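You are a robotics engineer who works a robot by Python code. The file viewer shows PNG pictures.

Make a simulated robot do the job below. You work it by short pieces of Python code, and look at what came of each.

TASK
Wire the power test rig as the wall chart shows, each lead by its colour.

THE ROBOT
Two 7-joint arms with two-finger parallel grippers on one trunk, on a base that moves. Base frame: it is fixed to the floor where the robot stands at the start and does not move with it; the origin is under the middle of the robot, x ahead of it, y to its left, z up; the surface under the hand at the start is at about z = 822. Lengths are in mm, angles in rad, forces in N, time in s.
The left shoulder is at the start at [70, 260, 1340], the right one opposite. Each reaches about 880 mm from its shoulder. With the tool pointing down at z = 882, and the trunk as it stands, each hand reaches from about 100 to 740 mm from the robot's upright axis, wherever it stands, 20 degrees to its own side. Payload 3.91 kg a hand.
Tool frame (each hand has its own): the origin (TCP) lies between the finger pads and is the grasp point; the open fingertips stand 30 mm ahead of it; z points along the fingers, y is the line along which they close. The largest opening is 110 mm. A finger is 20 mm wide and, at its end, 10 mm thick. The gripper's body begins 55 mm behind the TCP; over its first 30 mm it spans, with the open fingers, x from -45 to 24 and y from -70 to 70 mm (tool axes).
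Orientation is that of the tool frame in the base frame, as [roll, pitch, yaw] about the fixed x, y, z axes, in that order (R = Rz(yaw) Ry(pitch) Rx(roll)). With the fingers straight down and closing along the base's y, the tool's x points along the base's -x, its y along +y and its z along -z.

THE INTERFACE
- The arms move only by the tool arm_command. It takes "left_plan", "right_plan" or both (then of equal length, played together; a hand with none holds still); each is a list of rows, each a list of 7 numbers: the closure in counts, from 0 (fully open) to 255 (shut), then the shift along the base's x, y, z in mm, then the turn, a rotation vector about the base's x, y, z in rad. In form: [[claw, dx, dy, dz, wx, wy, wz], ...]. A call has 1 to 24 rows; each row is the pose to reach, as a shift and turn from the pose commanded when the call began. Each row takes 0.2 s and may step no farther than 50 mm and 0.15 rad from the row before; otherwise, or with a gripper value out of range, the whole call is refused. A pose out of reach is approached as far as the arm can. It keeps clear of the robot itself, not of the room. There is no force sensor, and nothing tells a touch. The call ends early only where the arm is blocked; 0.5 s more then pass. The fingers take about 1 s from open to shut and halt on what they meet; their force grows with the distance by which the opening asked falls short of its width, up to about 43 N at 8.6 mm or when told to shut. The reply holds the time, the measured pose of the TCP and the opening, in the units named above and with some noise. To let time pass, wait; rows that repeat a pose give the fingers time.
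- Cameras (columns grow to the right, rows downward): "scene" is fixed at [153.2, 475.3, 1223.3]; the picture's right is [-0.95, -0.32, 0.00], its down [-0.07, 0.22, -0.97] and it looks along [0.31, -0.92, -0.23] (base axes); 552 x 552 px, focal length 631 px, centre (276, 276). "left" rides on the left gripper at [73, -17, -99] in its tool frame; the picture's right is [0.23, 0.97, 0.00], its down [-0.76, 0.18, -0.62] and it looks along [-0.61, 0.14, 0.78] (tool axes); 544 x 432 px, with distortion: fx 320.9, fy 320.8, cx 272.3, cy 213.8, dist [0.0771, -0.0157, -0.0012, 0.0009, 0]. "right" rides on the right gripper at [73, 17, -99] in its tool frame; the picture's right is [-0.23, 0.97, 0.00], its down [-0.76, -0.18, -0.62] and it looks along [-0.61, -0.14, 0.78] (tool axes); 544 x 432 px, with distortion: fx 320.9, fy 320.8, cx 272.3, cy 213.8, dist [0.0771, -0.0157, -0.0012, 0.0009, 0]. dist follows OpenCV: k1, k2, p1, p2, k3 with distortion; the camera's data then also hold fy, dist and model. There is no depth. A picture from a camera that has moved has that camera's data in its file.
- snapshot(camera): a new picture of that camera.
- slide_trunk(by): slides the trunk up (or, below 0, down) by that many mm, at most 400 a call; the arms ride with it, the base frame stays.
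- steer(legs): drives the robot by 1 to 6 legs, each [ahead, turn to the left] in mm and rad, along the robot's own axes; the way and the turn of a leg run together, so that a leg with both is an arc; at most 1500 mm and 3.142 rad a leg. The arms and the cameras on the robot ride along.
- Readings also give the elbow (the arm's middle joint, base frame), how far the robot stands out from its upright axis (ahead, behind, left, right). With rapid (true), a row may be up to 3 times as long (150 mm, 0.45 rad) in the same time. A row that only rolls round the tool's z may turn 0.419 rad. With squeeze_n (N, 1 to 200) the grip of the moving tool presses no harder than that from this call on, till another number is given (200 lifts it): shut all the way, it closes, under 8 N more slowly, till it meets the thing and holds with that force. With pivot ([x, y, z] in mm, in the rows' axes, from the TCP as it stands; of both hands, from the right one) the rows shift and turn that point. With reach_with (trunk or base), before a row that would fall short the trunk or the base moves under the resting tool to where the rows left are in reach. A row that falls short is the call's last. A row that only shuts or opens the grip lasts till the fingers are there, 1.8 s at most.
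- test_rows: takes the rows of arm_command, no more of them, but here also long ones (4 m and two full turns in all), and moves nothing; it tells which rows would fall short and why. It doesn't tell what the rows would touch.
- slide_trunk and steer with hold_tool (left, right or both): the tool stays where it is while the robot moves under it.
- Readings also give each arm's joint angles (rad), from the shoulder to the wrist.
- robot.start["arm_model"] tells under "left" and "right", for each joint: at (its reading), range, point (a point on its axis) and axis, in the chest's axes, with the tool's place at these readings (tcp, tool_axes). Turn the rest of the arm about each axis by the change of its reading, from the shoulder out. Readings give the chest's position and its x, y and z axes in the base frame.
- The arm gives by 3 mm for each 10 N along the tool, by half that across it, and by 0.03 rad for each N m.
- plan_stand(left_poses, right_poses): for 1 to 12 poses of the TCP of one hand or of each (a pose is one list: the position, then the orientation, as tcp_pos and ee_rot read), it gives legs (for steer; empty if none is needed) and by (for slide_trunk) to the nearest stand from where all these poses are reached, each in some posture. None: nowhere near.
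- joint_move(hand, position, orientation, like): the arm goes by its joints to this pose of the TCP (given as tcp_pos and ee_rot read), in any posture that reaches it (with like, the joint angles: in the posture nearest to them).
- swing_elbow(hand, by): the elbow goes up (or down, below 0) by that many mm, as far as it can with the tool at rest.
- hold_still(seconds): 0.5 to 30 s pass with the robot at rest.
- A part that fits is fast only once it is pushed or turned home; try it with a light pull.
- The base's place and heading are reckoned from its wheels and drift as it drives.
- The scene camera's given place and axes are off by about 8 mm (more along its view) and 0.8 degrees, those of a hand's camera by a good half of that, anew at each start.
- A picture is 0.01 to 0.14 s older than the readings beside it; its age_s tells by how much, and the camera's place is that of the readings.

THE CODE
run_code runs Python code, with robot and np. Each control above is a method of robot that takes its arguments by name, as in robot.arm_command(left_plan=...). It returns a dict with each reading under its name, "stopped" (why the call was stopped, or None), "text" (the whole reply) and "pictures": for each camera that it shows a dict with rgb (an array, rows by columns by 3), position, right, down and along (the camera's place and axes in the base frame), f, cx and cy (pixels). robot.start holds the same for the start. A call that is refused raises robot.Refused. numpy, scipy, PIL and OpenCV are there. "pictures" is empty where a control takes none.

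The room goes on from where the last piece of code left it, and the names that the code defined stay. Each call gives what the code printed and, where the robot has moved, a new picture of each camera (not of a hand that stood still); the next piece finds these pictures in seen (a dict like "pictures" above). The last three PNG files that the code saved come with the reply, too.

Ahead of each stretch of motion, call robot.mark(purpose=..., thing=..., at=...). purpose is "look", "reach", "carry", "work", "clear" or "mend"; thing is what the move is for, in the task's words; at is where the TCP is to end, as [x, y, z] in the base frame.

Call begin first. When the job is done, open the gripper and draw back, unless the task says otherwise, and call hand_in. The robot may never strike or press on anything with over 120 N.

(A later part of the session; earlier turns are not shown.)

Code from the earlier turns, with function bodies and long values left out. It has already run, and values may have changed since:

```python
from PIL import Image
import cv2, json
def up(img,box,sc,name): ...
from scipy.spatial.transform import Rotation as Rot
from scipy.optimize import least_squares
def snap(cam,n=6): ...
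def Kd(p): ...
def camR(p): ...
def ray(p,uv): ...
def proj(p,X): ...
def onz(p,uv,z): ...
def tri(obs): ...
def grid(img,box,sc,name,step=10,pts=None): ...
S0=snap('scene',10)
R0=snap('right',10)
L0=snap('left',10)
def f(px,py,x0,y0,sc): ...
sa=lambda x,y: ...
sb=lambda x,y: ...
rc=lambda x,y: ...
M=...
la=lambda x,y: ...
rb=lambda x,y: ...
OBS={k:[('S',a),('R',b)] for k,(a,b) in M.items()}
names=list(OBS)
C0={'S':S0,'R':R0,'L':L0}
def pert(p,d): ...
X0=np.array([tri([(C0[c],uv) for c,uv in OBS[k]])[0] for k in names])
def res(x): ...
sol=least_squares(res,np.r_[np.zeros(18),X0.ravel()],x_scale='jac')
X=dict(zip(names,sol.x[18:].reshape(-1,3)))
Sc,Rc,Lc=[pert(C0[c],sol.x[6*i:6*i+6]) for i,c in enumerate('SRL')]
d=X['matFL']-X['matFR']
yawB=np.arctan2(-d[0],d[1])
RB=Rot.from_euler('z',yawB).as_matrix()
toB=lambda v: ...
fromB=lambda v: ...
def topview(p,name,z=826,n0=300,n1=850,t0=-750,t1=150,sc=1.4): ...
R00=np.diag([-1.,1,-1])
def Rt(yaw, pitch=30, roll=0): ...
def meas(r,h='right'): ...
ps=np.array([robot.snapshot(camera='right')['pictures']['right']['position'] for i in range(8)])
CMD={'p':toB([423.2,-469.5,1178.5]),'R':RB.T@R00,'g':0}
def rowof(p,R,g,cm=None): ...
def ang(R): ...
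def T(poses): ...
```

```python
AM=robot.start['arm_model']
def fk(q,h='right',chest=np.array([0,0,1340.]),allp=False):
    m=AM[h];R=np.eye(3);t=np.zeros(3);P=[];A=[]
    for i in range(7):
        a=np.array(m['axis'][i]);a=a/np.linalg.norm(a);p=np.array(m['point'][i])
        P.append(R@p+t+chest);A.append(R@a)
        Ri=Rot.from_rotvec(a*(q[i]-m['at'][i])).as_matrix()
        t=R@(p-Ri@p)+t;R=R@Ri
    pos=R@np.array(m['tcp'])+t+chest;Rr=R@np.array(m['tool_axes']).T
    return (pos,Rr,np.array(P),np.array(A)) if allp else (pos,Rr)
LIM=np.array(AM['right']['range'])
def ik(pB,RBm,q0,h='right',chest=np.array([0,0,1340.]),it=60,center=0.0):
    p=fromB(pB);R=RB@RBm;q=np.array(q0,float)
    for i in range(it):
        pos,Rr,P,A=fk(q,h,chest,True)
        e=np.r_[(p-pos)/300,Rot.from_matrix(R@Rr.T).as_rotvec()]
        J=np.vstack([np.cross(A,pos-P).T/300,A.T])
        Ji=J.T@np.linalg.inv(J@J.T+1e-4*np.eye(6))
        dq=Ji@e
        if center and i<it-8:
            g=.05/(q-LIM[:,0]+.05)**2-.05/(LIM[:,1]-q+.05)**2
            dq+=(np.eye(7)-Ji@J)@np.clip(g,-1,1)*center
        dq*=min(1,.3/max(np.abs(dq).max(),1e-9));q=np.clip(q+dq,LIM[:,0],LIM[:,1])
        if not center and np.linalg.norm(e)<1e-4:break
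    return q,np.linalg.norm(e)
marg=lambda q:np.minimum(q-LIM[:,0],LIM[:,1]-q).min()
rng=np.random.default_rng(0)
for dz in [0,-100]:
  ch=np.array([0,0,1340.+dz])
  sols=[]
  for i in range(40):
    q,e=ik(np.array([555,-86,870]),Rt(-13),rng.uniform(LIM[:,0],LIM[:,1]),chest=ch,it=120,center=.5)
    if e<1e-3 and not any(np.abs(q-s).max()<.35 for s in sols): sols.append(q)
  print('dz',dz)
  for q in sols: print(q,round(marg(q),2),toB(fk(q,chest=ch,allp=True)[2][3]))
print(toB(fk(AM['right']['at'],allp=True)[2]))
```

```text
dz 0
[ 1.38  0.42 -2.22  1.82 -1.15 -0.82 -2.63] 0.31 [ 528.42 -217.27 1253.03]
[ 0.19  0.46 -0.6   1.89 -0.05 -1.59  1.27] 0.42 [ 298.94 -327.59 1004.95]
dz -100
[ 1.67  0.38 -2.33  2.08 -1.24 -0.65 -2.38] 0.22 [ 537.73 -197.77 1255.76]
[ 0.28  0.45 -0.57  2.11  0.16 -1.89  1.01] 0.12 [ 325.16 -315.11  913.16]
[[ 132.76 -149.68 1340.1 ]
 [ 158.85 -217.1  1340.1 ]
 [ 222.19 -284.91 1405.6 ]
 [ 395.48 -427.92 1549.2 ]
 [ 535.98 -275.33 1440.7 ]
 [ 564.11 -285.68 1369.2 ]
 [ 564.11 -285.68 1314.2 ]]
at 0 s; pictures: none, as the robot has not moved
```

```python
from scipy.spatial.transform import Slerp
KP=[('yel',(555,-86,848),(-13,30)),('IN',(665,-299,882),(0,30)),('yel',(565,-60,848),(-13,30)),('5V',(645,-372,882),(0,30)),('r1',(598,-395,848),(90,30)),('T+',(668,-147,882),(0,30)),('r2',(558,-395,848),(90,30)),('D+',(665,-74,882),(4,30)),('b1',(530,-170,848),(90,30)),('T-',(668,-190,882),(0,30)),('b2',(489,-170,848),(90,30)),('D-',(662,-31,882),(4,30)),('pA',(436,-275,848),(90,30)),('OUT',(668,-250,882),(0,30)),('pC',(473,-275,848),(90,30)),('PAD',(675,-531,882),(0,30))]
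def follow(q,KP,ch=np.array([0,0,1340.])):
    pp,pR=np.array(KP[0][1],float),Rt(*KP[0][2])
    for n,p,a in KP:
        sl=Slerp([0,1],Rot.from_matrix([pR,Rt(*a)]))
        for u in np.linspace(0,1,7)[1:]:
            q,e=ik(pp+(np.array(p)-pp)*u,sl(u).as_matrix(),q,chest=ch,it=25,center=.3)
        pp,pR=np.array(p,float),Rt(*a)
        print(n,q,round(marg(q),2),round(e,3),toB(fk(q,chest=ch,allp=True)[2][3]).round())
follow([0.19,0.46,-0.6,1.89,-0.05,-1.59,1.27],KP);print()
follow([1.38,0.42,-2.22,1.82,-1.15,-0.82,-2.63],KP)
```

```text
yel [ 0.2   0.48 -0.69  1.83  0.09 -1.53  1.22] 0.48 0.0 [ 303. -331. 1008.]
IN [ 0.22  0.16  0.68  1.63 -0.7  -1.34  0.39] 0.56 0.0 [ 283. -253.  983.]
yel [ 0.27  0.44 -0.75  1.77  0.15 -1.54  1.2 ] 0.47 0.0 [ 318. -308. 1008.]
5V [ 0.28  0.12  1.02  1.61 -0.82 -1.38  0.16] 0.52 0.0 [ 297. -240.  987.]
r1 [ 0.54  0.27  1.32  1.13 -0.31 -1.97 -2.09] 0.04 0.0 [ 384. -269. 1039.]
T+ [ 0.24  0.07  0.06  1.64  0.49 -1.36 -0.2 ] 0.47 0.0 [ 281. -200.  981.]
r2 [ 0.49  0.2   1.35  1.31 -0.23 -2.01 -2.21] 0.0 0.051 [ 362. -250. 1021.]
D+ [ 0.29  0.07 -0.14  1.59  0.54 -1.35 -0.12] 0.47 0.0 [ 294. -188.  986.]
b1 [ 0.37 -0.27  0.98  1.73  0.01 -1.99 -2.08] 0.02 0.0 [271. -93. 999.]
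T- [ 0.26 -0.01  0.26  1.65  0.56 -1.35 -0.49] 0.4 0.0 [ 278. -177.  982.]
b2 [ 0.18 -0.21  0.69  1.83  0.51 -2.01 -2.33] 0.0 0.044 [ 220. -128.  976.]
D- [ 0.33  0.09 -0.3   1.54  0.55 -1.36  0.03] 0.49 0.0 [ 309. -185.  993.]
pA [ 0.34 -0.23  1.34  1.9  -0.1  -2.01 -2.36] 0.0 0.202 [ 260. -116.  988.]
OUT [ 0.34 -0.08  0.55  1.65  0.63 -1.34 -0.85] 0.33 0.0 [ 295. -151.  992.]
pC [ 0.29 -0.15  1.13  1.8   0.14 -2.01 -2.38] 0.0 0.162 [ 260. -147.  981.]
PAD [ 0.59  0.31  1.28  1.2   0.27 -1.35 -1.24] 0.66 0.0 [ 401. -279. 1054.]

yel [ 1.33  0.42 -2.22  1.76 -1.09 -0.84 -2.7 ] 0.3 0.0 [ 524. -219. 1236.]
IN [ 1.76  0.9  -2.57  1.68 -0.18 -0.35 -3.  ] 0.0 0.957 [ 495. -392. 1363.]
yel [ 1.34  0.36 -2.22  1.69 -1.09 -0.78 -2.7 ] 0.3 0.0 [ 524. -193. 1238.]
5V [ 1.8   1.11 -2.57  1.66 -0.14 -0.25 -3.  ] 0.0 1.149 [ 449. -461. 1357.]
r1 [ 2.97  1.01 -2.57  2.12  0.87  1.61 -3.  ] 0.0 2.609 [ 330. -484. 1549.]
T+ [ 1.65  0.5  -2.57  1.66 -0.41 -0.51 -3.  ] 0.0 0.422 [ 537. -250. 1341.]
r2 [ 2.31  1.01 -2.57  1.58 -0.15  1.11 -3.  ] 0.0 2.467 [ 436. -444. 1466.]
D+ [ 1.63  0.34 -2.57  1.6  -0.47 -0.49 -3.  ] 0.0 0.305 [ 537. -189. 1334.]
b1 [ 1.94  0.52 -2.57  1.84  0.16  0.49 -3.  ] 0.0 2.001 [ 524. -262. 1436.]
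T- [ 1.68  0.61 -2.57  1.69 -0.33 -0.5  -3.  ] 0.0 0.583 [ 531. -289. 1350.]
b2 [ 1.86  0.6  -2.57  1.88  0.1   0.37 -3.  ] 0.0 2.006 [ 526. -290. 1406.]
D- [ 1.6   0.25 -2.57  1.54 -0.54 -0.46 -3.  ] 0.0 0.177 [ 533. -154. 1326.]
pA [ 1.86  0.99 -2.57  1.88 -0.11  0.45 -3.  ] 0.0 2.254 [ 475. -424. 1378.]
OUT [ 1.73  0.76 -2.57  1.7  -0.24 -0.43 -3.  ] 0.0 0.801 [ 515. -346. 1359.]
pC [ 1.97  0.9  -2.57  1.86 -0.1   0.56 -3.  ] 0.0 2.209 [ 484. -399. 1413.]
PAD [ 1.85  1.24 -2.57  1.18 -0.    0.37 -3.  ] 0.0 1.434 [ 418. -494. 1353.]
at 0 s; pictures: none, as the robot has not moved
```

```python
def selfmotion(q,p,R,ch,n=60,step=.08):
    out=[]
    for sg in (1,-1):
        qq=q.copy();prev=None
        for i in range(n):
            pos,Rr,P,A=fk(qq,'right',ch,True)
            J=np.vstack([np.cross(A,pos-P).T/300,A.T]);v=np.linalg.svd(J)[2][-1]
            if prev is None: v=v*sg*np.sign(v[2])
            elif v@prev<0: v=-v
            prev=v;qq,e=ik(p,R,qq+v*step,chest=ch,it=10)
            if e>1e-3 or marg(qq)<1e-3:break
            out.append(qq.copy())
    return out
for dz in [0,80]:
  ch=np.array([0,0,1340.+dz]);print('dz',dz)
  for n,p,a in KP:
    if n in('T+','D+','T-','OUT'):continue
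    best=[]
    for q0 in ([0.1,1.0,-0.3,1.7,0,-1.4,0],[0.2,1.2,0,1.7,0,-1.4,-1],[0.1,0.8,-0.3,1.7,0,-1.4,1]):
        q,e=ik(np.array(p,float),Rt(*a),q0,chest=ch,it=60,center=.4)
        if e<1e-3: best.append(q)
    if not best: print(n,'none');continue
    q=max(best,key=marg)
    sm=selfmotion(q,np.array(p,float),Rt(*a),ch)+[q]
    q=max(sm,key=marg);E=np.array([toB(fk(x,chest=ch,allp=True)[2][3]) for x in sm])
    print(n,q,round(marg(q),2),toB(fk(q,chest=ch,allp=True)[2][3]).round(),'elbow t',E[:,1].min().round(),E[:,1].max().round(),'z',E[:,2].min().round(),E[:,2].max().round())
```

```text
dz 0
yel [ 0.2   0.48 -0.67  1.83  0.02 -1.53  1.27] 0.48 [ 303. -331. 1008.] elbow t -331.0 -277.0 z 1003.0 1013.0
IN [ 0.91  1.16 -1.49  1.64 -0.6  -0.61  2.13] 0.87 [ 414. -477. 1232.] elbow t -482.0 -63.0 z 981.0 1314.0
yel [ 0.32  0.39 -0.52  1.71 -0.97 -1.54  2.06] 0.47 [ 334. -288. 1011.] elbow t -309.0 -248.0 z 1001.0 1024.0
5V [ 0.4   1.26 -0.9   1.63 -0.58 -0.54  1.9 ] 0.88 [ 353. -520. 1220.] elbow t -521.0 -124.0 z 987.0 1296.0
r1 [ 0.95  1.21 -1.72  1.08 -0.63  0.62  0.39] 0.84 [ 404. -489. 1241.] elbow t -490.0 -455.0 z 1154.0 1276.0
r2 [ 0.84  1.3  -1.63  1.27 -0.58  0.52  0.41] 0.89 [ 377. -515. 1252.] elbow t -518.0 -487.0 z 1140.0 1287.0
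b1 [ 0.8   1.09 -1.44  1.7  -0.64 -0.02  0.76] 0.82 [ 412. -464. 1202.] elbow t -467.0 -409.0 z 1057.0 1284.0
b2 [ 0.47  1.1  -1.05  1.82 -0.76 -0.15  0.71] 0.7 [ 371. -483. 1172.] elbow t -483.0 -419.0 z 1047.0 1279.0
D- [ 0.47  0.36 -0.43  1.51 -0.78 -1.32  1.47] 0.69 [ 377. -262. 1033.] elbow t -287.0 -23.0 z 993.0 1286.0
pA [-0.22  1.2  -0.38  1.86 -0.8  -0.06  0.48] 0.65 [ 280. -544. 1190.] elbow t -545.0 -485.0 z 1077.0 1288.0
pC [ 0.13  1.27 -0.78  1.77 -0.71  0.03  0.53] 0.74 [ 324. -534. 1210.] elbow t -534.0 -476.0 z 1078.0 1289.0
PAD [ 0.73  1.36 -1.45  1.2  -0.35 -0.03  1.81] 1.12 [ 361. -529. 1262.] elbow t -533.0 -274.0 z 1036.0 1275.0
dz 80
yel [ 0.51  0.58 -1.14  1.55 -0.59 -1.25  2.23] 0.76 [ 386. -328. 1137.] elbow t -333.0 -64.0 z 1044.0 1209.0
IN [ 0.67  1.03 -1.33  1.41 -0.42 -0.57  1.93] 1.05 [ 403. -454. 1251.] elbow t -456.0 -77.0 z 1057.0 1332.0
yel [ 0.53  0.52 -1.12  1.48 -0.59 -1.26  2.2 ] 0.75 [ 390. -303. 1131.] elbow t -308.0 -58.0 z 1048.0 1209.0
5V [ 0.45  1.14 -1.14  1.41 -0.35 -0.47  1.81] 1.1 [ 365. -493. 1260.] elbow t -494.0 -127.0 z 1059.0 1336.0
r1 [ 0.81  1.   -1.82  0.75 -0.39  0.78  0.45] 0.72 [ 419. -440. 1256.] elbow t -441.0 -342.0 z 1198.0 1268.0
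r2 [ 0.7   1.11 -1.64  0.97 -0.45  0.62  0.38] 0.93 [ 392. -475. 1268.] elbow t -476.0 -311.0 z 1107.0 1290.0
b1 [ 0.73  0.96 -1.54  1.45 -0.49  0.05  0.66] 0.98 [ 416. -431. 1241.] elbow t -436.0 -342.0 z 1090.0 1303.0
b2 [ 0.56  1.   -1.36  1.57 -0.52 -0.06  0.61] 0.94 [ 386. -453. 1228.] elbow t -455.0 -357.0 z 1082.0 1301.0
D- [ 0.64  0.48 -0.99  1.28 -0.57 -1.    1.73] 0.88 [ 420. -279. 1152.] elbow t -279.0 -36.0 z 1067.0 1315.0
pA [ 0.07  1.15 -0.9   1.62 -0.55  0.02  0.39] 0.89 [ 310. -518. 1244.] elbow t -518.0 -425.0 z 1106.0 1309.0
pC [ 0.4   1.16 -1.29  1.53 -0.46  0.12  0.48] 0.98 [ 352. -502. 1260.] elbow t -504.0 -419.0 z 1110.0 1310.0
PAD [ 0.71  1.17 -1.64  0.92 -0.15  0.08  1.88] 0.88 [ 385. -490. 1285.] elbow t -495.0 -292.0 z 1116.0 1289.0
at 0 s; pictures: none, as the robot has not moved
```

```python
ch=np.array([0,0,1420.])
p1=np.array([535,-180,1030.]);R1=Rt(-8,15)
q1,e=ik(p1,R1,[0.51,0.9,-1.14,1.8,-0.59,-1.0,2.2],chest=ch,it=60,center=.2);print(q1,e)
qa=np.array(AM['right']['at'])
for u in np.linspace(0,1,6): 
    a=fk(qa+(q1-qa)*u,chest=ch,allp=True);print(toB(a[0]),ang(RB.T@a[1]),toB(a[2][3]))
robot.mark(purpose='reach',thing='yellow lead',at=list(fromB(p1)))
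r=robot.slide_trunk(by=80);print(r['text'])
r=robot.joint_move(hand='right',position=list(map(float,fromB(p1))),orientation=list(map(float,Rot.from_matrix(RB@R1).as_euler('xyz'))),like=list(map(float,q1)));print(r['text'])
CMD.update(p=p1,R=R1)
print(meas(r)[0],ang(meas(r)[1]))
V={}
V['v1']=snap('right',8);V['v1']['rd']=r;V['v1']['cmd']=dict(CMD)
S1=snap('scene',8)
up(S1['rgb'],(0,60,270,270),4,'a.png')
grid(V['v1']['rgb'],(0,0,544,300),2.4,'b.png',20)
```

```text
[ 1.4   0.92 -1.87  2.11 -1.27 -0.57  3.  ] 0.24346612619863267
[ 564.2  -285.64 1259.2 ] [21.13  0.01  0.01] [ 395.48 -427.92 1629.2 ]
[ 537.06 -398.85 1214.82] [-3.32  4.82  1.77] [ 327.47 -521.84 1571.3 ]
[ 498.59 -406.28 1121.08] [-16.79   1.95   6.29] [ 306.5  -563.29 1470.24]
[ 482.73 -331.2  1041.34] [-17.72  -1.42   8.09] [ 343.14 -546.17 1376.42]
[ 492.53 -238.71 1010.3 ] [-8.12  2.15  5.66] [ 417.87 -481.47 1335.38]
[ 535.01 -180.   1030.  ] [ 5.44 14.58 -3.56] [ 492.23 -391.2  1368.  ]
t: 1.6
left_tcp_pos: [455.2, -32.7, 1287.2]
left_ee_rot: [3.139, -0.002, -3.141]
left_gripper_width: 110.1
left_joint angles: [2.365, -0.183, -2.22, 1.737, -0.646, 0.649, -2.742]
left_elbow: [345.3, 170.9, 1669.4]
right_tcp_pos: [422.3, -472.3, 1256.9]
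right_ee_rot: [3.138, -0.004, 3.141]
right_gripper_width: 110.2
right_joint angles: [-0.485, 2.281, 0.239, 2.032, -0.972, 0.398, 2.419]
right_elbow: [215.5, -540.0, 1627.0]
trunk travel left (down, up): [-930.0, 10.0]
robot x, y, heading: [2.2, 3.0, 0.001]
stands out: [509.0, 284.0, 326.0, 626.0]
chest position: [1.1, -0.3, 1419.4]
chest axes: [[1.0, 0.0, -0.0004], [0.0, 1.0, 0.0004], [0.0004, -0.0004, 1.0]]
Traceback (most recent call last):
  File "code10", line 10, in <module>
    r=robot.joint_move(hand='right',position=list(map(float,fromB(p1))),orientation=list(map(float,Rot.from_matrix(RB@R1).as_euler('xyz'))),like=list(map(float,q1)));print(r['text'])
Refused: it found no way there; nothing moved
at 2 s; pictures: scene, right, left
```

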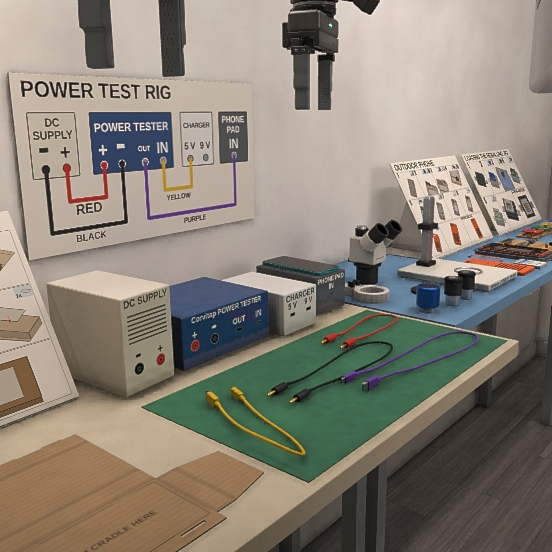

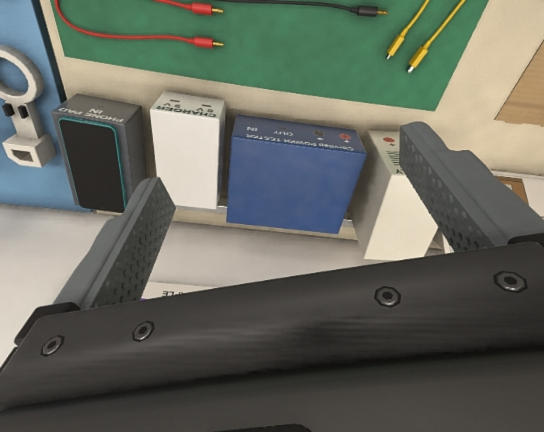

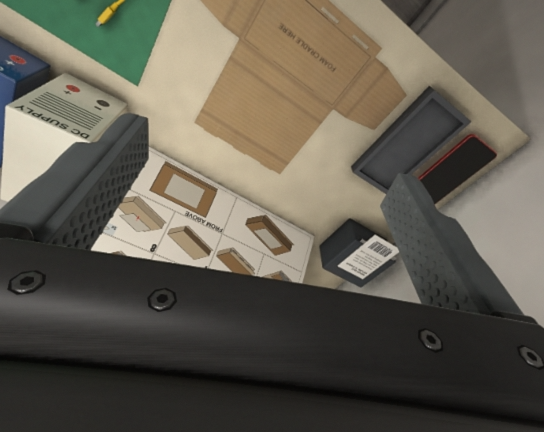

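```python
V={}
V['v0']=R0;V['v0']['rd']=robot.start
V['v0b']=snap('right',8);V['v0b']['rd']=r
S1=snap('scene',8)
up(S1['rgb'],(0,60,270,270),4,'a.png')
qy=np.array([0.51,0.58,-1.14,1.55,-0.59,-1.25,2.23])
for p,a in [((540,-150,980),(0,20)),((540,-130,960),(-5,22)),((535,-170,990),(5,20)),((545,-110,930),(-10,27))]:
    q,e=ik(np.array(p,float),Rt(*a),qy,chest=ch,it=60)
    sm=selfmotion(q,np.array(p,float),Rt(*a),ch)+[q];q=max(sm,key=marg)
    print(p,a,q,e,marg(q),toB(fk(q,chest=ch,allp=True)[2][3]))
    print('  ',[tuple(toB(fk(qa+(q-qa)*u,chest=ch)[0]).round()) for u in (.25,.5,.75)])
```

```text
(540, -150, 980) (0, 20) [ 0.91  0.86 -1.33  1.98 -1.4  -0.84  2.94] 8.886199926612971e-05 0.061034566304260185 [ 458.31 -387.23 1260.3 ]
   [(np.float64(547.0), np.float64(-412.0), np.float64(1191.0)), (np.float64(513.0), np.float64(-406.0), np.float64(1071.0)), (np.float64(510.0), np.float64(-296.0), np.float64(986.0))]
(540, -130, 960) (-5, 22) [-0.    0.22 -0.12  1.99  0.02 -1.64  0.6 ] 9.69661329573293e-05 0.36852919174497867 [ 214.64 -280.78 1049.98]
   [(np.float64(635.0), np.float64(-306.0), np.float64(1198.0)), (np.float64(667.0), np.float64(-321.0), np.float64(1132.0)), (np.float64(635.0), np.float64(-283.0), np.float64(1033.0))]
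(535, -170, 990) (5, 20) [ 0.97  0.95 -1.43  2.05 -1.28 -0.8   2.81] 8.524725184114731e-05 0.18903471115340453 [ 454.39 -414.57 1286.59]
   [(np.float64(545.0), np.float64(-408.0), np.float64(1196.0)), (np.float64(512.0), np.float64(-404.0), np.float64(1082.0)), (np.float64(509.0), np.float64(-300.0), np.float64(1000.0))]
(545, -110, 930) (-10, 27) [ 0.07  0.42 -0.45  1.89  0.01 -1.52  1.04] 7.327140889109517e-05 0.48819221781601163 [ 257.88 -329.85 1071.34]
   [(np.float64(629.0), np.float64(-326.0), np.float64(1187.0)), (np.float64(655.0), np.float64(-335.0), np.float64(1097.0)), (np.float64(627.0), np.float64(-272.0), np.float64(993.0))]
at 2 s; pictures: a.png
```

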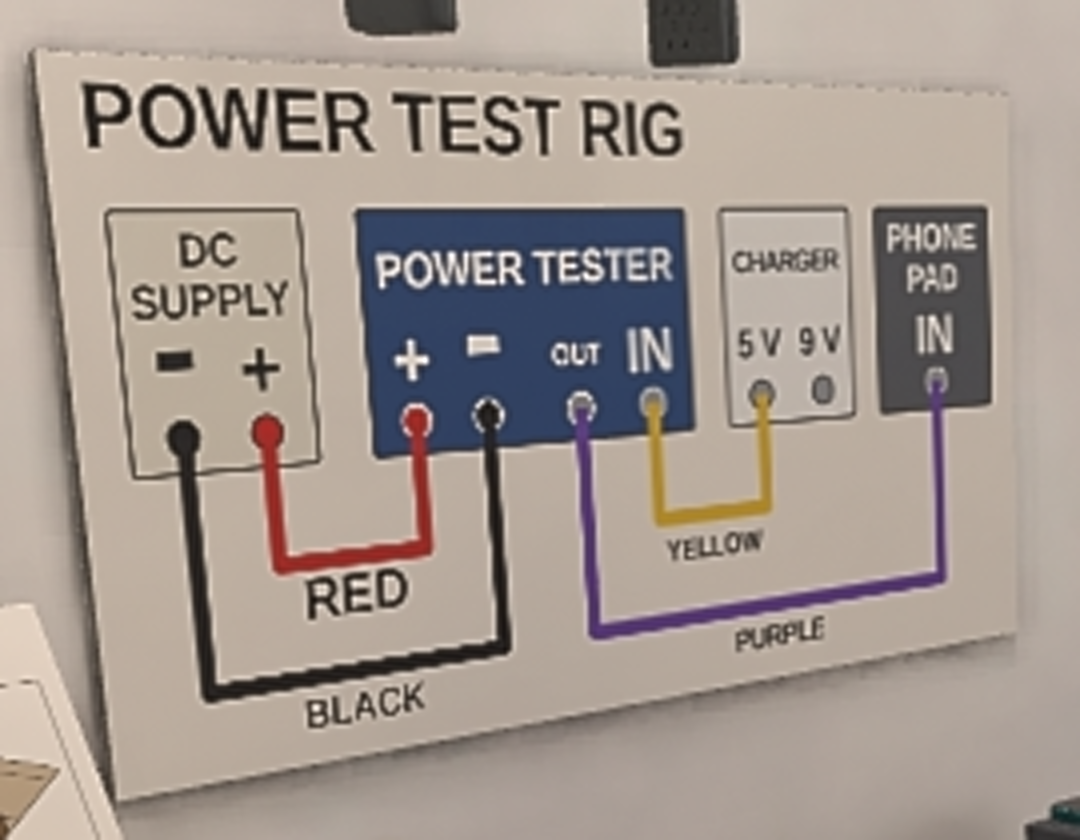

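```python
p1=np.array([550,-125,950.]);R1=Rt(-3,22)
q,e=ik(p1,R1,qy,chest=ch,it=60)
sm=selfmotion(q,p1,R1,ch)+[q]
sm=[x for x in sm if x[2]<-.8];q1=max(sm,key=marg);print(q1,marg(q1),e)
assert marg(q1)>.25
print([toB(fk(qa+(q1-qa)*u,chest=ch)[0]).round() for u in (.25,.5,.75)])
robot.mark(purpose='reach',thing='yellow lead',at=list(fromB(p1)))
r=robot.joint_move(hand='right',position=list(map(float,fromB(p1))),orientation=list(map(float,Rot.from_matrix(RB@R1).as_euler('xyz'))),like=list(map(float,q1)));print(r['text'])
CMD.update(p=p1,R=R1)
print(meas(r)[0],ang(meas(r)[1]))
V['v1']=snap('right',8);V['v1']['rd']=r;V['v1']['cmd']=dict(CMD)
grid(V['v1']['rgb'],(0,0,544,300),2.4,'b.png',20)
```

```text
[ 0.85  0.77 -1.3   1.85 -1.35 -0.93  2.9 ] 0.09759838341199067 9.860169877548329e-05
Traceback (most recent call last):
  File "code12", line 6, in <module>
    assert marg(q1)>.25
           ^^^^^^^^^^^^
AssertionError
at 2 s; pictures: none, as the robot has not moved
```

```python
for p,a in [((550,-115,930),(-3,25)),((555,-100,905),(-8,30))]:
    q,e=ik(np.array(p,float),Rt(*a),qy,chest=ch,it=60)
    sm=sorted(selfmotion(q,np.array(p,float),Rt(*a),ch)+[q],key=lambda x:x[6])
    print(p,e)
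    for x in sm[::6]: print(x,round(marg(x),2),toB(fk(x,chest=ch,allp=True)[2][3]).round())
```

```text
(550, -115, 930) 0.0045604721474498
[ 0.39  0.57 -0.6   1.78 -1.47 -1.25  2.49] 0.0 [ 367. -341. 1128.]
[ 0.58  0.69 -0.95  1.8  -1.36 -1.13  2.67] 0.11 [ 410. -356. 1171.]
[ 0.8   0.74 -1.31  1.81 -1.23 -1.03  2.81] 0.19 [ 448. -355. 1216.]
[ 1.02  0.73 -1.68  1.83 -1.1  -0.94  2.95] 0.05 [ 481. -339. 1260.]
(555, -100, 905) 2.0373493380614914e-05
[ 0.12 -0.4   0.25  1.74  0.97 -0.95 -0.84] 0.0 [ 177.  -61. 1075.]
[ 0.07 -0.18 -0.05  1.72  1.07 -1.08 -0.59] 0.22 [ 186. -133. 1051.]
[ 0.06  0.04 -0.32  1.72  1.1  -1.21 -0.3 ] 0.37 [ 210. -204. 1044.]
[ 0.08  0.23 -0.52  1.74  0.98 -1.31  0.06] 0.49 [ 237. -261. 1051.]
[ 0.1   0.35 -0.61  1.76  0.73 -1.37  0.43] 0.64 [ 257. -301. 1063.]
[ 0.11  0.43 -0.63  1.78  0.42 -1.39  0.78] 0.61 [ 270. -326. 1074.]
[ 0.13  0.49 -0.63  1.79  0.08 -1.4   1.12] 0.61 [ 283. -341. 1083.]
[ 0.17  0.52 -0.62  1.79 -0.26 -1.4   1.45] 0.61 [ 299. -349. 1093.]
[ 0.24  0.56 -0.65  1.77 -0.59 -1.38  1.79] 0.62 [ 322. -352. 1105.]
[ 0.35  0.6  -0.76  1.75 -0.87 -1.35  2.14] 0.6 [ 354. -351. 1123.]
[ 0.51  0.64 -0.98  1.73 -1.05 -1.28  2.48] 0.42 [ 393. -347. 1151.]
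[ 0.72  0.67 -1.29  1.72 -1.1  -1.18  2.75] 0.25 [ 435. -336. 1188.]
[ 0.94  0.65 -1.63  1.72 -1.07 -1.08  2.98] 0.02 [ 472. -316. 1229.]
at 2 s; pictures: none, as the robot has not moved
```

```python
p1=np.array([548,-115,925.]);R1=Rt(-5,27)
q1,e=ik(p1,R1,[0.24,0.56,-0.65,1.8,-0.59,-1.38,1.79],chest=ch,it=60);print(q1,marg(q1),e)
assert marg(q1)>.25 and e<1e-3
print([toB(fk(qa+(q1-qa)*u,chest=ch)[0]).round() for u in (.25,.5,.75,.9)])
robot.mark(purpose='reach',thing='yellow lead',at=list(fromB(p1)))
r=robot.joint_move(hand='right',position=list(map(float,fromB(p1))),orientation=list(map(float,Rot.from_matrix(RB@R1).as_euler('xyz'))),like=list(map(float,q1)));print(r['text'])
CMD.update(p=p1,R=R1)
print(meas(r)[0],ang(meas(r)[1]))
V['v1']=snap('right',8);V['v1']['rd']=r;V['v1']['cmd']=dict(CMD)
grid(V['v1']['rgb'],(0,0,544,300),2.4,'b.png',20)
```

```text
[ 0.1   0.4  -0.25  1.84 -0.88 -1.44  1.65] 0.563657305421635 1.948655729056492e-05
[array([ 609., -359., 1184.]), array([ 614., -370., 1073.]), array([ 590., -285.,  966.]), array([ 567., -190.,  930.])]
t: 5.7
left_tcp_pos: [455.4, -33.0, 1288.9]
left_ee_rot: [3.141, 0.0, -3.141]
left_gripper_width: 110.1
left_joint angles: [2.367, -0.183, -2.22, 1.737, -0.648, 0.651, -2.742]
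left_elbow: [345.3, 170.9, 1669.4]
right_tcp_pos: [469.7, -305.5, 925.0]
right_ee_rot: [3.141, 0.474, 2.682]
right_gripper_width: 110.2
right_joint angles: [0.106, 0.407, -0.25, 1.848, -0.897, -1.442, 1.674]
right_elbow: [136.6, -402.5, 1073.2]
trunk travel left (down, up): [-930.0, 10.0]
robot x, y, heading: [2.2, 3.0, 0.001]
stands out: [518.0, 284.0, 326.0, 476.0]
chest position: [0.7, 0.1, 1419.3]
chest axes: [[1.0, 0.0, -0.0002], [0.0, 1.0, 0.0001], [0.0002, -0.0001, 1.0]]
[ 548.3  -115.41  925.  ] [-5.16 27.16  0.03]
at 6 s; pictures: scene, right, b.png
```

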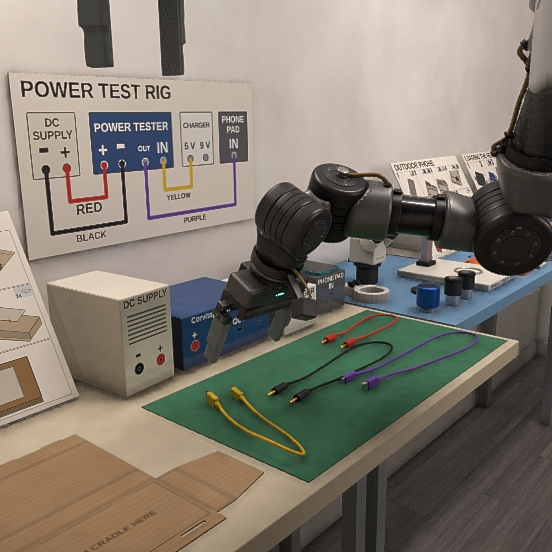

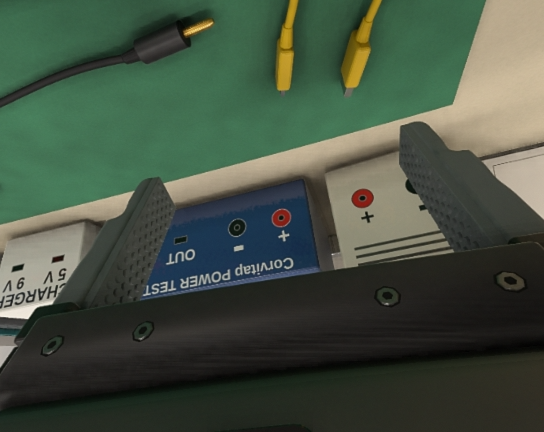

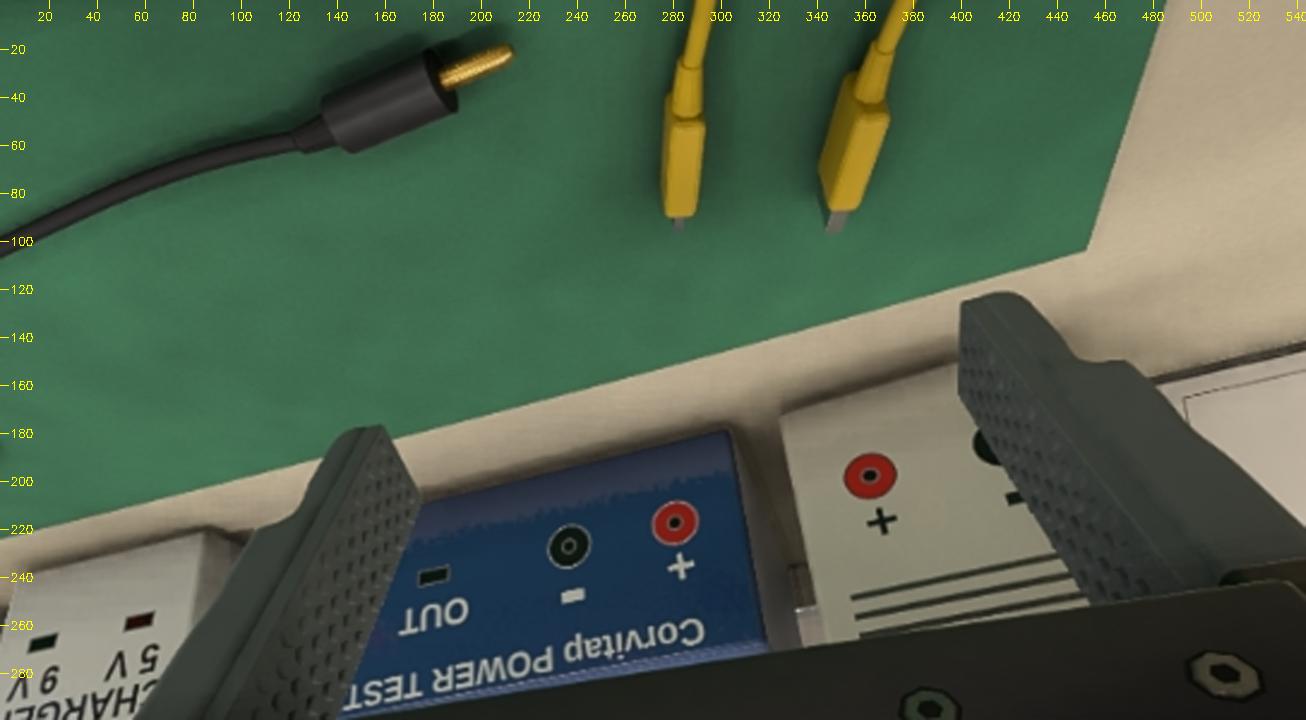

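```python
p=V['v1']
print(p['position'],seen['right']['position'],[robot.snapshot(camera='right')['pictures']['right']['position'] for i in range(2)])
tp,tR=meas(r);print('cam in tool',tR.T@(toB(p['position'])-tp)); print((tR.T@RB.T@camR(p)).T)
t=robot.test_rows(right_plan=[[0,0,0,0,0,0,0]]);print(t.keys(),t['text'])
grid(p['rgb'],(255,0,395,110),8,'a.png',10)
grid(p['rgb'],(160,180,380,260),6,'b.png',10)
grid(p['rgb'],(0,210,120,290),10,'c.png',10)
```

```text
[ 377.9 -240.8  979.4] [ 377.9 -240.8  979.4] [array([ 377.9, -240.8,  979.4]), array([ 377.9, -240.8,  979.4])]
cam in tool [ 73.91  17.32 -99.05]
[[-0.23  0.97 -0.  ]
 [-0.76 -0.18 -0.62]
 [-0.61 -0.14  0.78]]
dict_keys(['stopped', 'text', 'every row is in reach', 'pictures']) every row is in reach
at 6 s; pictures: scene, a.png, b.png, c.png
```

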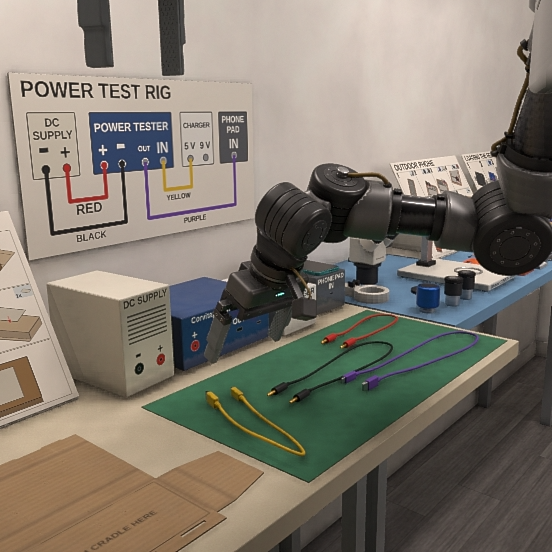

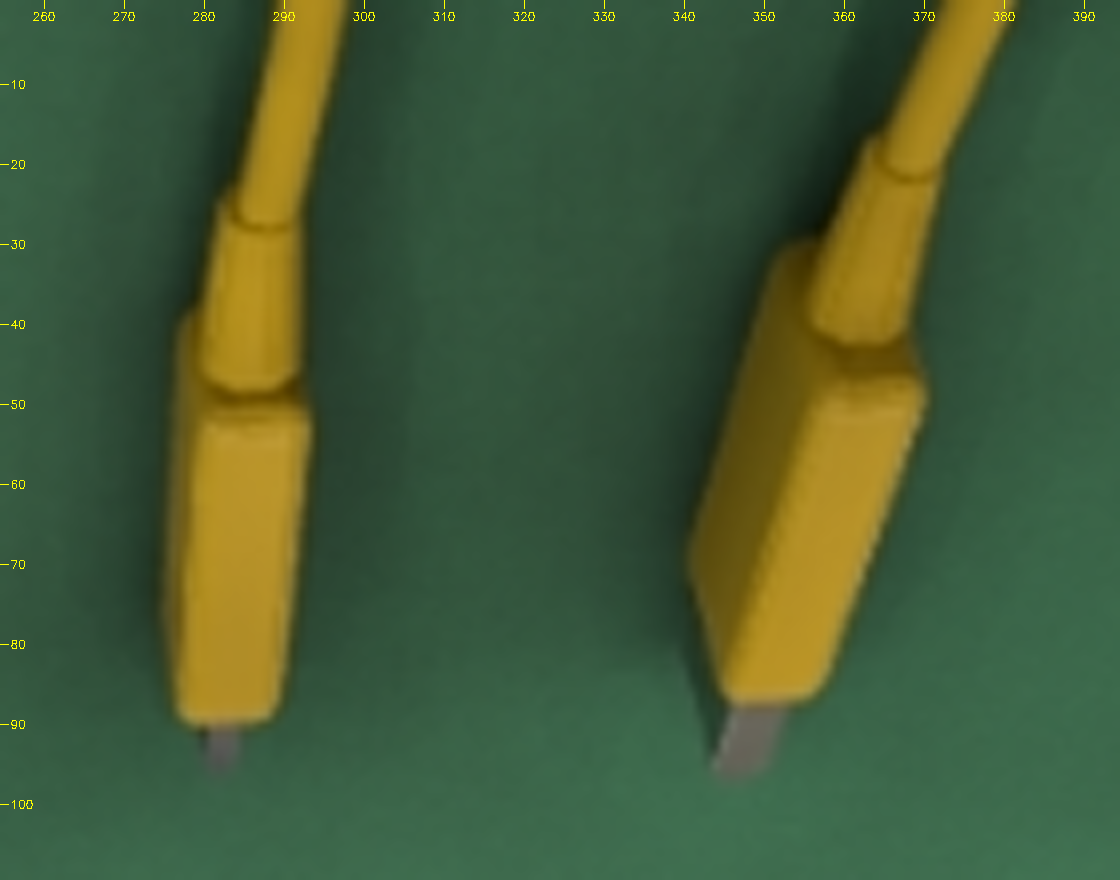

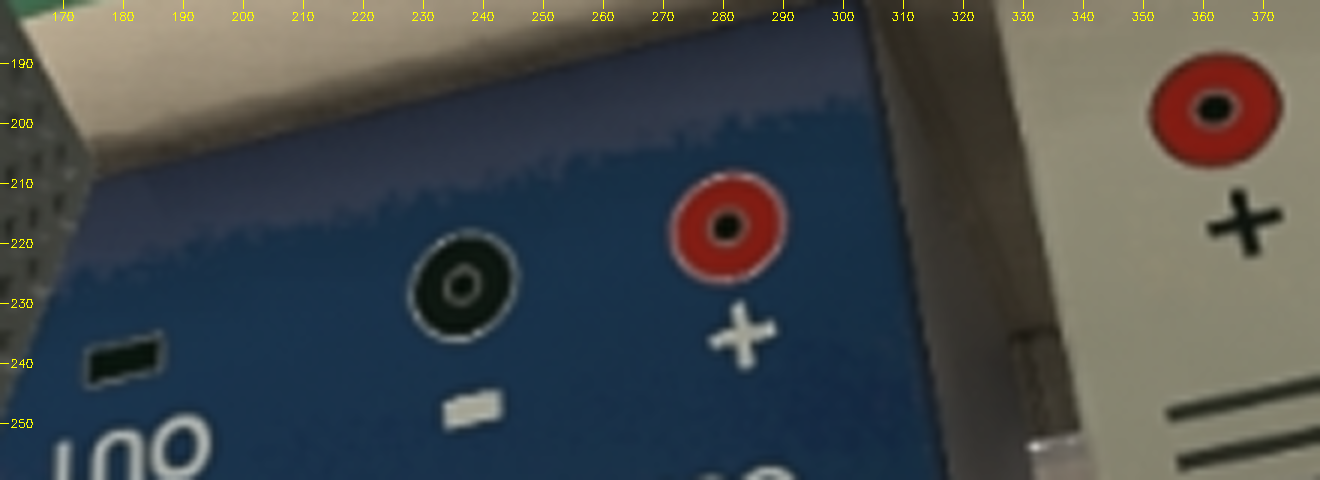

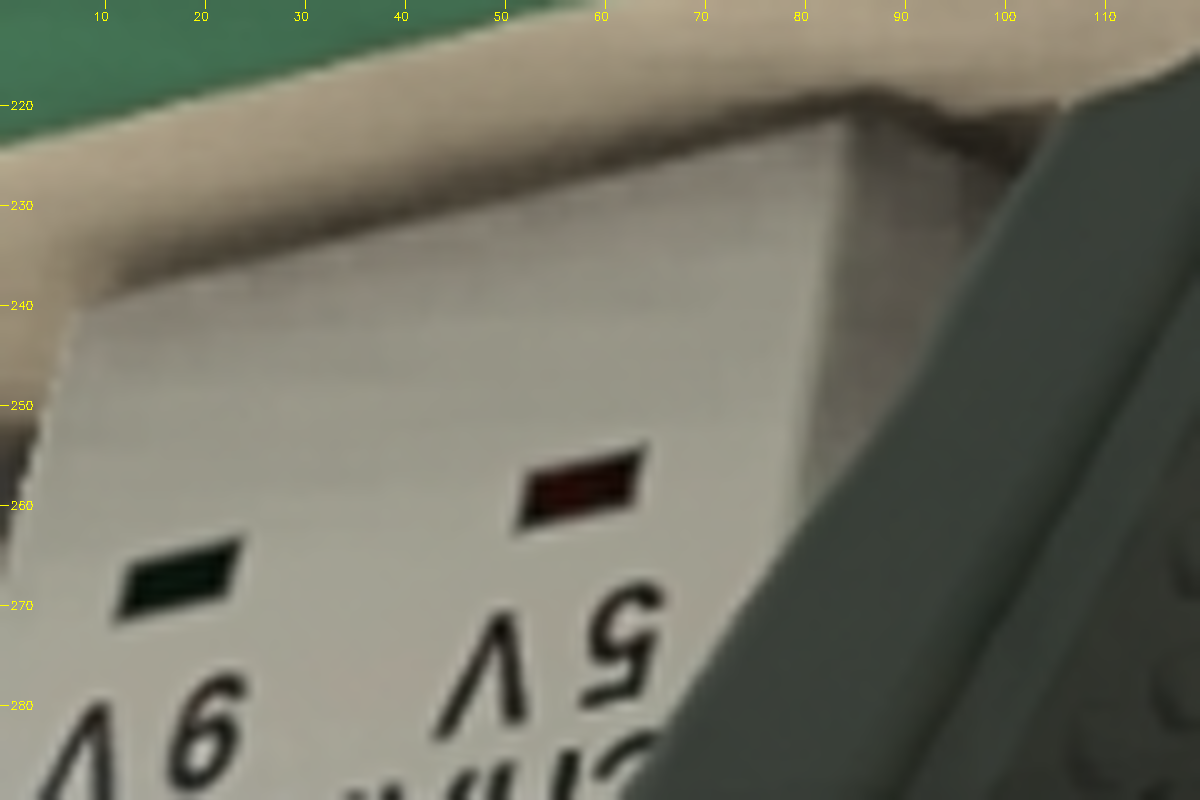

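```python
cpos=np.array([73.,17,-99])
cR=tR.T@RB.T@camR(p)
# nominal mount from start picture
cR0=(np.diag([-1.,1,-1]).T@camR(R0));print(cR0.T)
toolcam=dict(R0);toolcam['position']=cpos;toolcam['right'],toolcam['down'],toolcam['along']=cR0.T
FP=np.array([[10,55,30],[-10,55,30],[10,-55,30],[-10,-55,30],[10,65,30],[10,-65,30.]])
uv=proj(toolcam,FP);print(uv)
grid(p['rgb'],(380,105,480,205),9,'a.png',10,uv)
grid(p['rgb'],(100,160,200,260),9,'b.png',10,uv)
grid(V['v0b']['rgb'],(40,20,460,190),3.2,'c.png',20)
```

```text
[[-0.23  0.97 -0.  ]
 [-0.76 -0.18 -0.62]
 [-0.61 -0.14  0.78]]
[[397.39 118.13]
 [396.58 160.45]
 [150.69 171.18]
 [169.37 205.07]
 [423.57 112.17]
 [130.41 175.27]]
at 6 s; pictures: a.png, b.png, c.png
```

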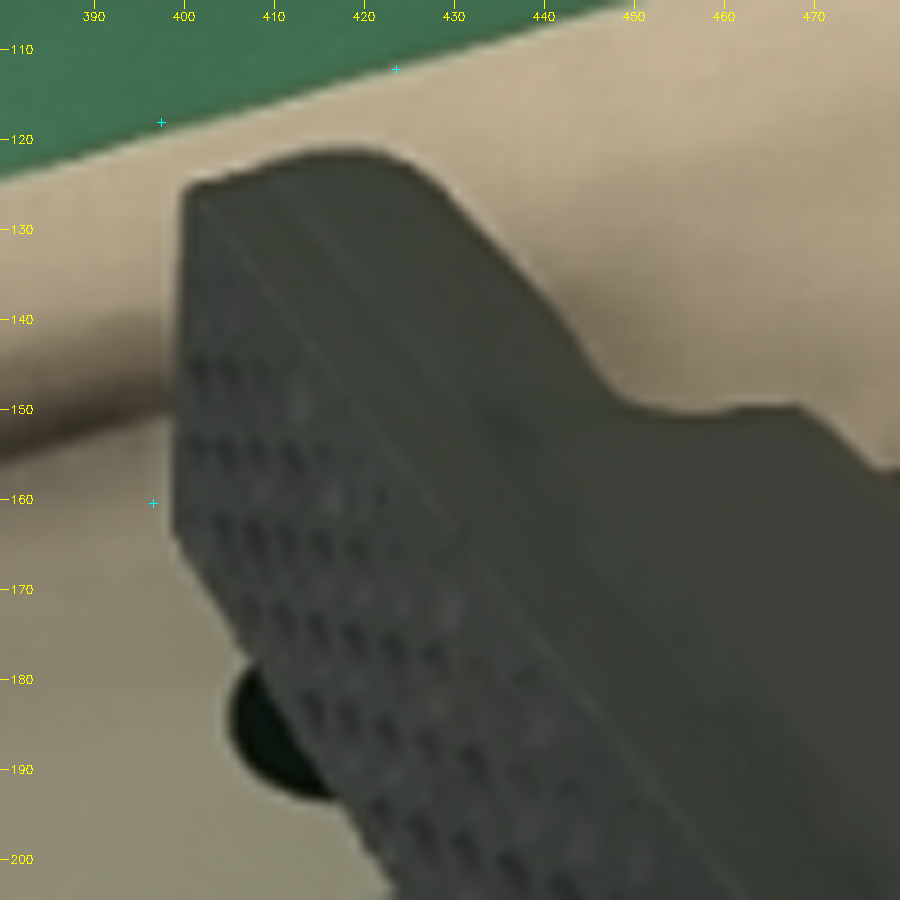

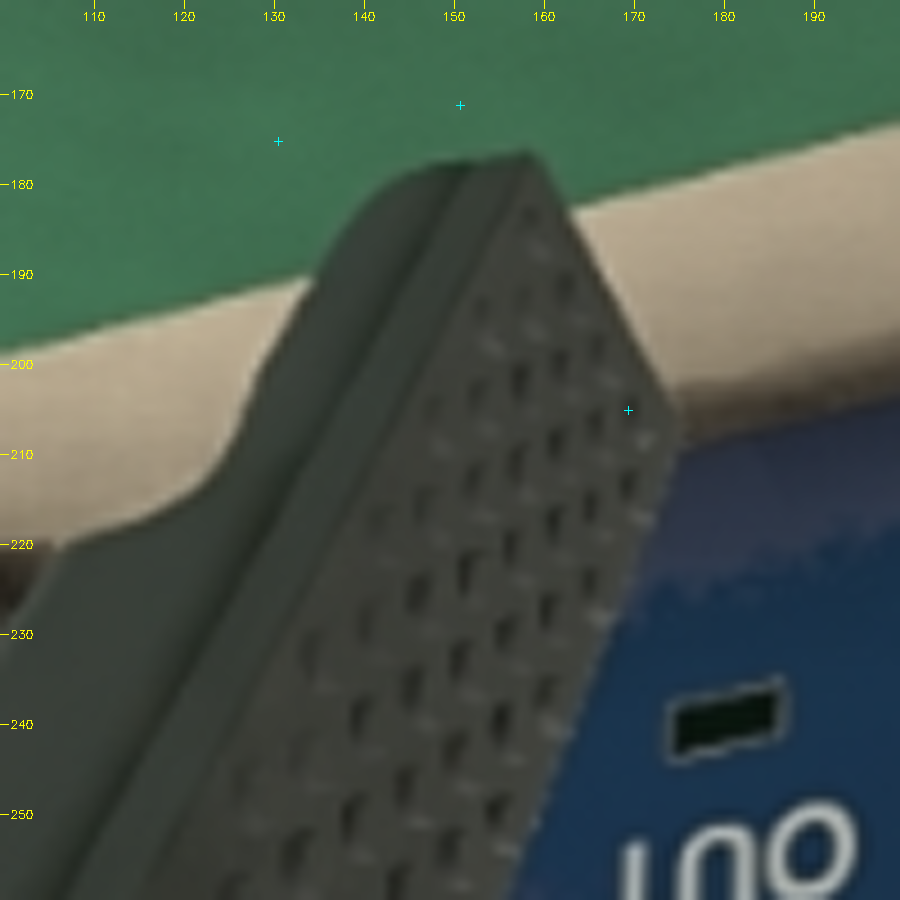

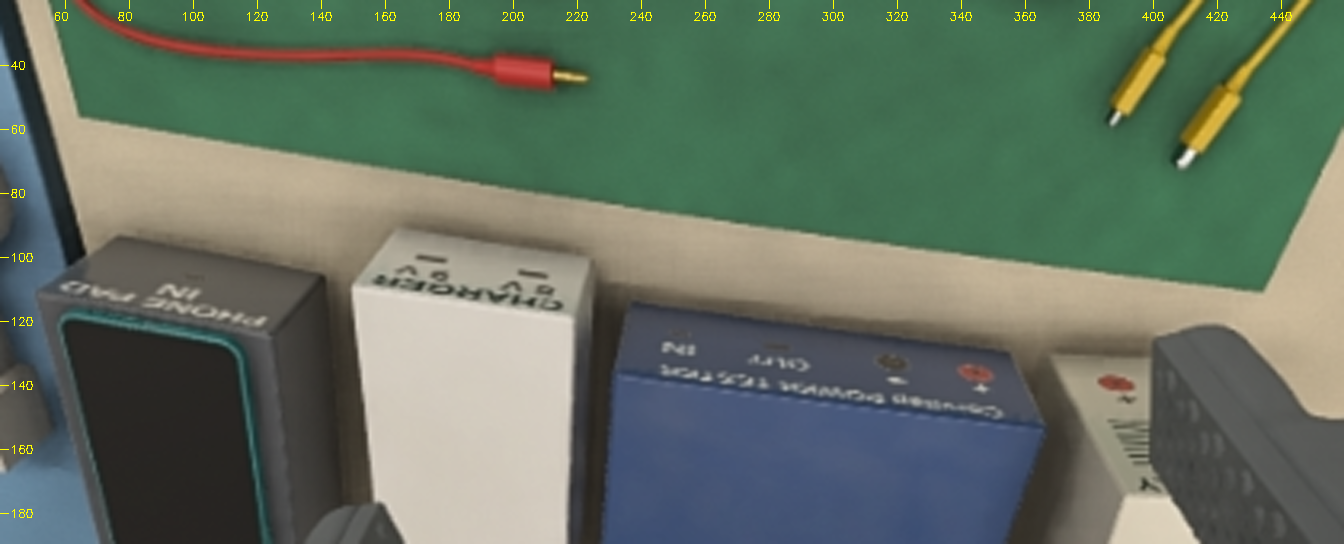

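```python
from scipy.sparse import lil_matrix
def toolpose(v):
    # tool pose in the bench frame from the TCP reading and from the picture's camera pose
    tp,tR=meas(v['rd']);R2=RB.T@camR(v)@cR0.T;p2=toB(v['position'])-R2@cpos
    Rm=Rot.from_matrix([tR,R2]).mean().as_matrix()
    return (tp+p2)/2,Rm
def mkcam(base,pos,Rm):
    q=dict(base);q['position']=pos;q['right'],q['down'],q['along']=Rm.T;return q
def benchcam(p): return mkcam(p,toB(p['position']),RB.T@camR(p))
HE=np.zeros(6)
def handcam(v,he=None,d=np.zeros(6),pose=None):
    he=HE if he is None else he
    tp,tR=pose if pose is not None else v.setdefault('tp',toolpose(v))
    tR=Rot.from_rotvec(d[3:]).as_matrix()@tR;tp=tp+d[:3]
    return mkcam(v,tp+tR@(cpos+he[:3]),tR@Rot.from_rotvec(he[3:]).as_matrix()@cR0)
OB={k:[({'S':'S','R':'v0','L':'L'}[c],uv,.6) for c,uv in o] for k,o in OBS.items() if k not in('yA','yC')}
def add(view,d,s=.4):
    for k,uv in d.items():
        OB[k]=[o for o in OB.get(k,[]) if o[0]!=view]+[(view,np.array(uv,float),s)]
g=lambda x,y:f(x,y,40,20,3.2)
add('v0b',{'matFR':g(79,116),'matFL':g(1264,292),'red1tip':g(589,78),'9V':g(431,260),'5V':g(533,274),'PAD':g(194,277),'IN':g(681,333),'OUT':g(777,347),'T-':g(891,362),'T+':g(975,373),'D+':g(1116,383)},.5)
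g=lambda x,y:f(x,y,160,180,6);h=lambda x,y:f(x,y,0,210,10)
add('v1',{'OUT':g(123,360),'T-':g(462,285),'T+':g(727,227),'D+':g(1215,108),'5V':h(581,489),'9V':h(179,580)},.3)
add('v1',{'matFL':rc(1086,250),'blk1tip':rc(513,52)},.6)
FO=[((1,55),(400.2,125.3)),((-1,55),(398.7,163.5)),((1,-55),(158.5,176.3)),((-1,-55),(175.2,206.5))]
SB,LB=benchcam(S0),benchcam(L0)
PT={k:toB(X[k]) for k in X}
def BA(verbose=True):
    global HE,SC,PT,VD,FW
    nm=[k for k in OB if len(OB[k])>1];vs=sorted({o[0] for k in nm for o in OB[k]}-{'S','L'})
    def cams(x):
        C={'S':pert(SB,x[6:12]),'L':pert(LB,x[12:18])}
        for i,v in enumerate(vs): C[v]=handcam(V[v],x[:6],x[20+6*i:26+6*i])
        return C
    o=20+6*len(vs)
    C=cams(np.r_[HE,np.zeros(o-6)])
    X0=np.array([PT[k] if k in PT else tri([(C[c],uv) for c,uv,s in OB[k]])[0] for k in nm])
    byv={c:[(i,uv,s) for i,k in enumerate(nm) for cc,uv,s in OB[k] if cc==c] for c in C}
    byv={c:(np.array([a[0] for a in l]),np.array([a[1] for a in l]),np.array([a[2] for a in l])[:,None]) for c,l in byv.items()}
    def res(x):
        C=cams(x);XX=x[o:].reshape(-1,3);Xd=dict(zip(nm,XX));r=[]
        for c,(ii,uv,s) in byv.items(): r+=list(((proj(C[c],XX[ii])-uv)/s).ravel())
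        tc=handcam(R0,x[:6],pose=(np.zeros(3),np.eye(3)))
        r+=list(((proj(tc,[[a*(10+x[18]),b,30+x[19]] for (a,b),uv in FO])-np.array([uv for _,uv in FO]))/.6).ravel())
        r+=[x[18]/1,x[19]/.5]
        for i,(a,b) in enumerate([(3,.008),(8,.014),(4,.008)]): r+=list(x[6*i:6*i+3]/a)+list(x[6*i+3:6*i+6]/b)
        r+=list((x[20:o].reshape(-1,6)/[.5,.5,.5,.0015,.0015,.0015]).ravel())
        r+=[(Xd['matFL'][2]-823)/3,(Xd['matFR'][2]-Xd['matFL'][2])/.5]
        for k in ['T-','OUT','IN']: r.append((Xd[k][2]-Xd['T+'][2])/.3)
        r+=[(Xd['D+'][2]-Xd['D-'][2])/.3,(Xd['5V'][2]-Xd['9V'][2])/.3]
        for k in ['T-','OUT']:
            u=(Xd[k][1]-Xd['T+'][1])/(Xd['IN'][1]-Xd['T+'][1]);r.append((Xd[k][0]-(1-u)*Xd['T+'][0]-u*Xd['IN'][0])/.1)
        return np.array(r)
    s=least_squares(res,np.r_[HE,np.zeros(o-6),X0.ravel()],x_scale='jac',loss='soft_l1',f_scale=2,max_nfev=25)
    x=s.x;HE=x[:6].copy();C=cams(x);SC=C['S'];FW=x[18:20];VD=C
    PT.update(dict(zip(nm,x[o:].reshape(-1,3))))
    sd=np.sqrt(np.diag(np.linalg.inv(s.jac.T@s.jac)))
    if verbose:
        print('cost',round(s.cost,1),'n',len(s.fun)-len(x),'HE',HE*[1,1,1,57.3,57.3,57.3],'sd',sd[:6]*[1,1,1,57.3,57.3,57.3],'finger',FW)
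        for i,k in enumerate(nm):
            if k in('T+','T-','OUT','IN','5V','9V','PAD','D+','D-','matFL','matFR') or verbose>1: print(k,PT[k],sd[o+3*i:o+3*i+3],'maxres',max(np.abs(proj(C[c],PT[k])-uv).max() for c,uv,_ in OB[k]).round(1))
BA(2)
```

```text
cost 13.1 n 88 HE [ 3.46 -1.88 -1.62 -0.11 -0.02 -0.07] sd [0.43 0.43 0.66 0.12 0.16 0.14] finger [-0.7  -0.09]
T+ [ 700.68 -148.13  858.87] [1.02 0.7  0.93] maxres 0.1
T- [ 700.53 -192.06  858.85] [0.95 0.73 0.93] maxres 0.3
OUT [ 700.32 -251.94  858.94] [0.93 0.8  0.94] maxres 0.3
IN [ 700.15 -301.12  858.86] [1.   0.93 0.97] maxres 0.2
5V [ 680.55 -374.33  859.32] [0.95 0.95 1.06] maxres 0.2
9V [ 680.95 -422.58  859.3 ] [0.99 1.04 1.08] maxres 0.3
PAD [ 706.45 -533.06  860.52] [1.52 1.63 2.09] maxres 0.1
red1tip [ 600.2  -354.75  827.27] [1.09 0.92 1.65] maxres 0.4
red2tip [ 560.51 -357.3   826.41] [1.12 1.03 1.71] maxres 0.1
blk1tip [ 532.26 -131.98  826.7 ] [0.93 0.61 1.24] maxres 0.2
matFL [654.24  -1.07 820.91] [1.21 0.84 1.09] maxres 0.7
matFR [ 654.6  -587.59  820.87] [1.41 1.57 1.17] maxres 0.3
Ttl [ 701.85 -123.99  910.51] [1.23 0.98 1.29] maxres 0.0
Ttr [ 701.83 -329.77  909.38] [1.38 1.06 1.58] maxres 0.5
Tbl [ 702.25 -122.81  823.42] [1.38 0.99 1.45] maxres 0.5
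Tbr [ 702.39 -328.95  823.27] [1.49 1.22 1.72] maxres 0.4
Ctl [ 680.94 -350.14  900.34] [1.32 1.07 1.6 ] maxres 0.4
Ctr [ 681.34 -446.3   901.44] [1.44 1.36 1.8 ] maxres 0.1
Cbl [ 682.78 -350.84  823.89] [1.43 1.22 1.73] maxres 0.3
Cbr [ 681.85 -445.51  824.09] [1.55 1.47 1.94] maxres 0.4
Ptl [ 709.37 -484.99  901.79] [1.66 1.6  1.96] maxres 0.4
Ptr [ 706.96 -581.12  901.98] [1.85 2.24 2.24] maxres 0.1
D+ [696.86 -74.31 858.83] [1.25 0.71 0.98] maxres 0.4
D- [693.86 -31.06 858.82] [1.54 1.05 1.02] maxres 0.1
Dbr [ 699.53 -100.23  824.41] [1.36 0.96 1.4 ] maxres 0.5
Dbl [692.38  -5.46 822.15] [2.07 1.29 1.85] maxres 0.4
Dtr [ 698.99 -100.14  968.65] [1.17 0.97 1.21] maxres 0.1
at 6 s; pictures: none, as the robot has not moved
```

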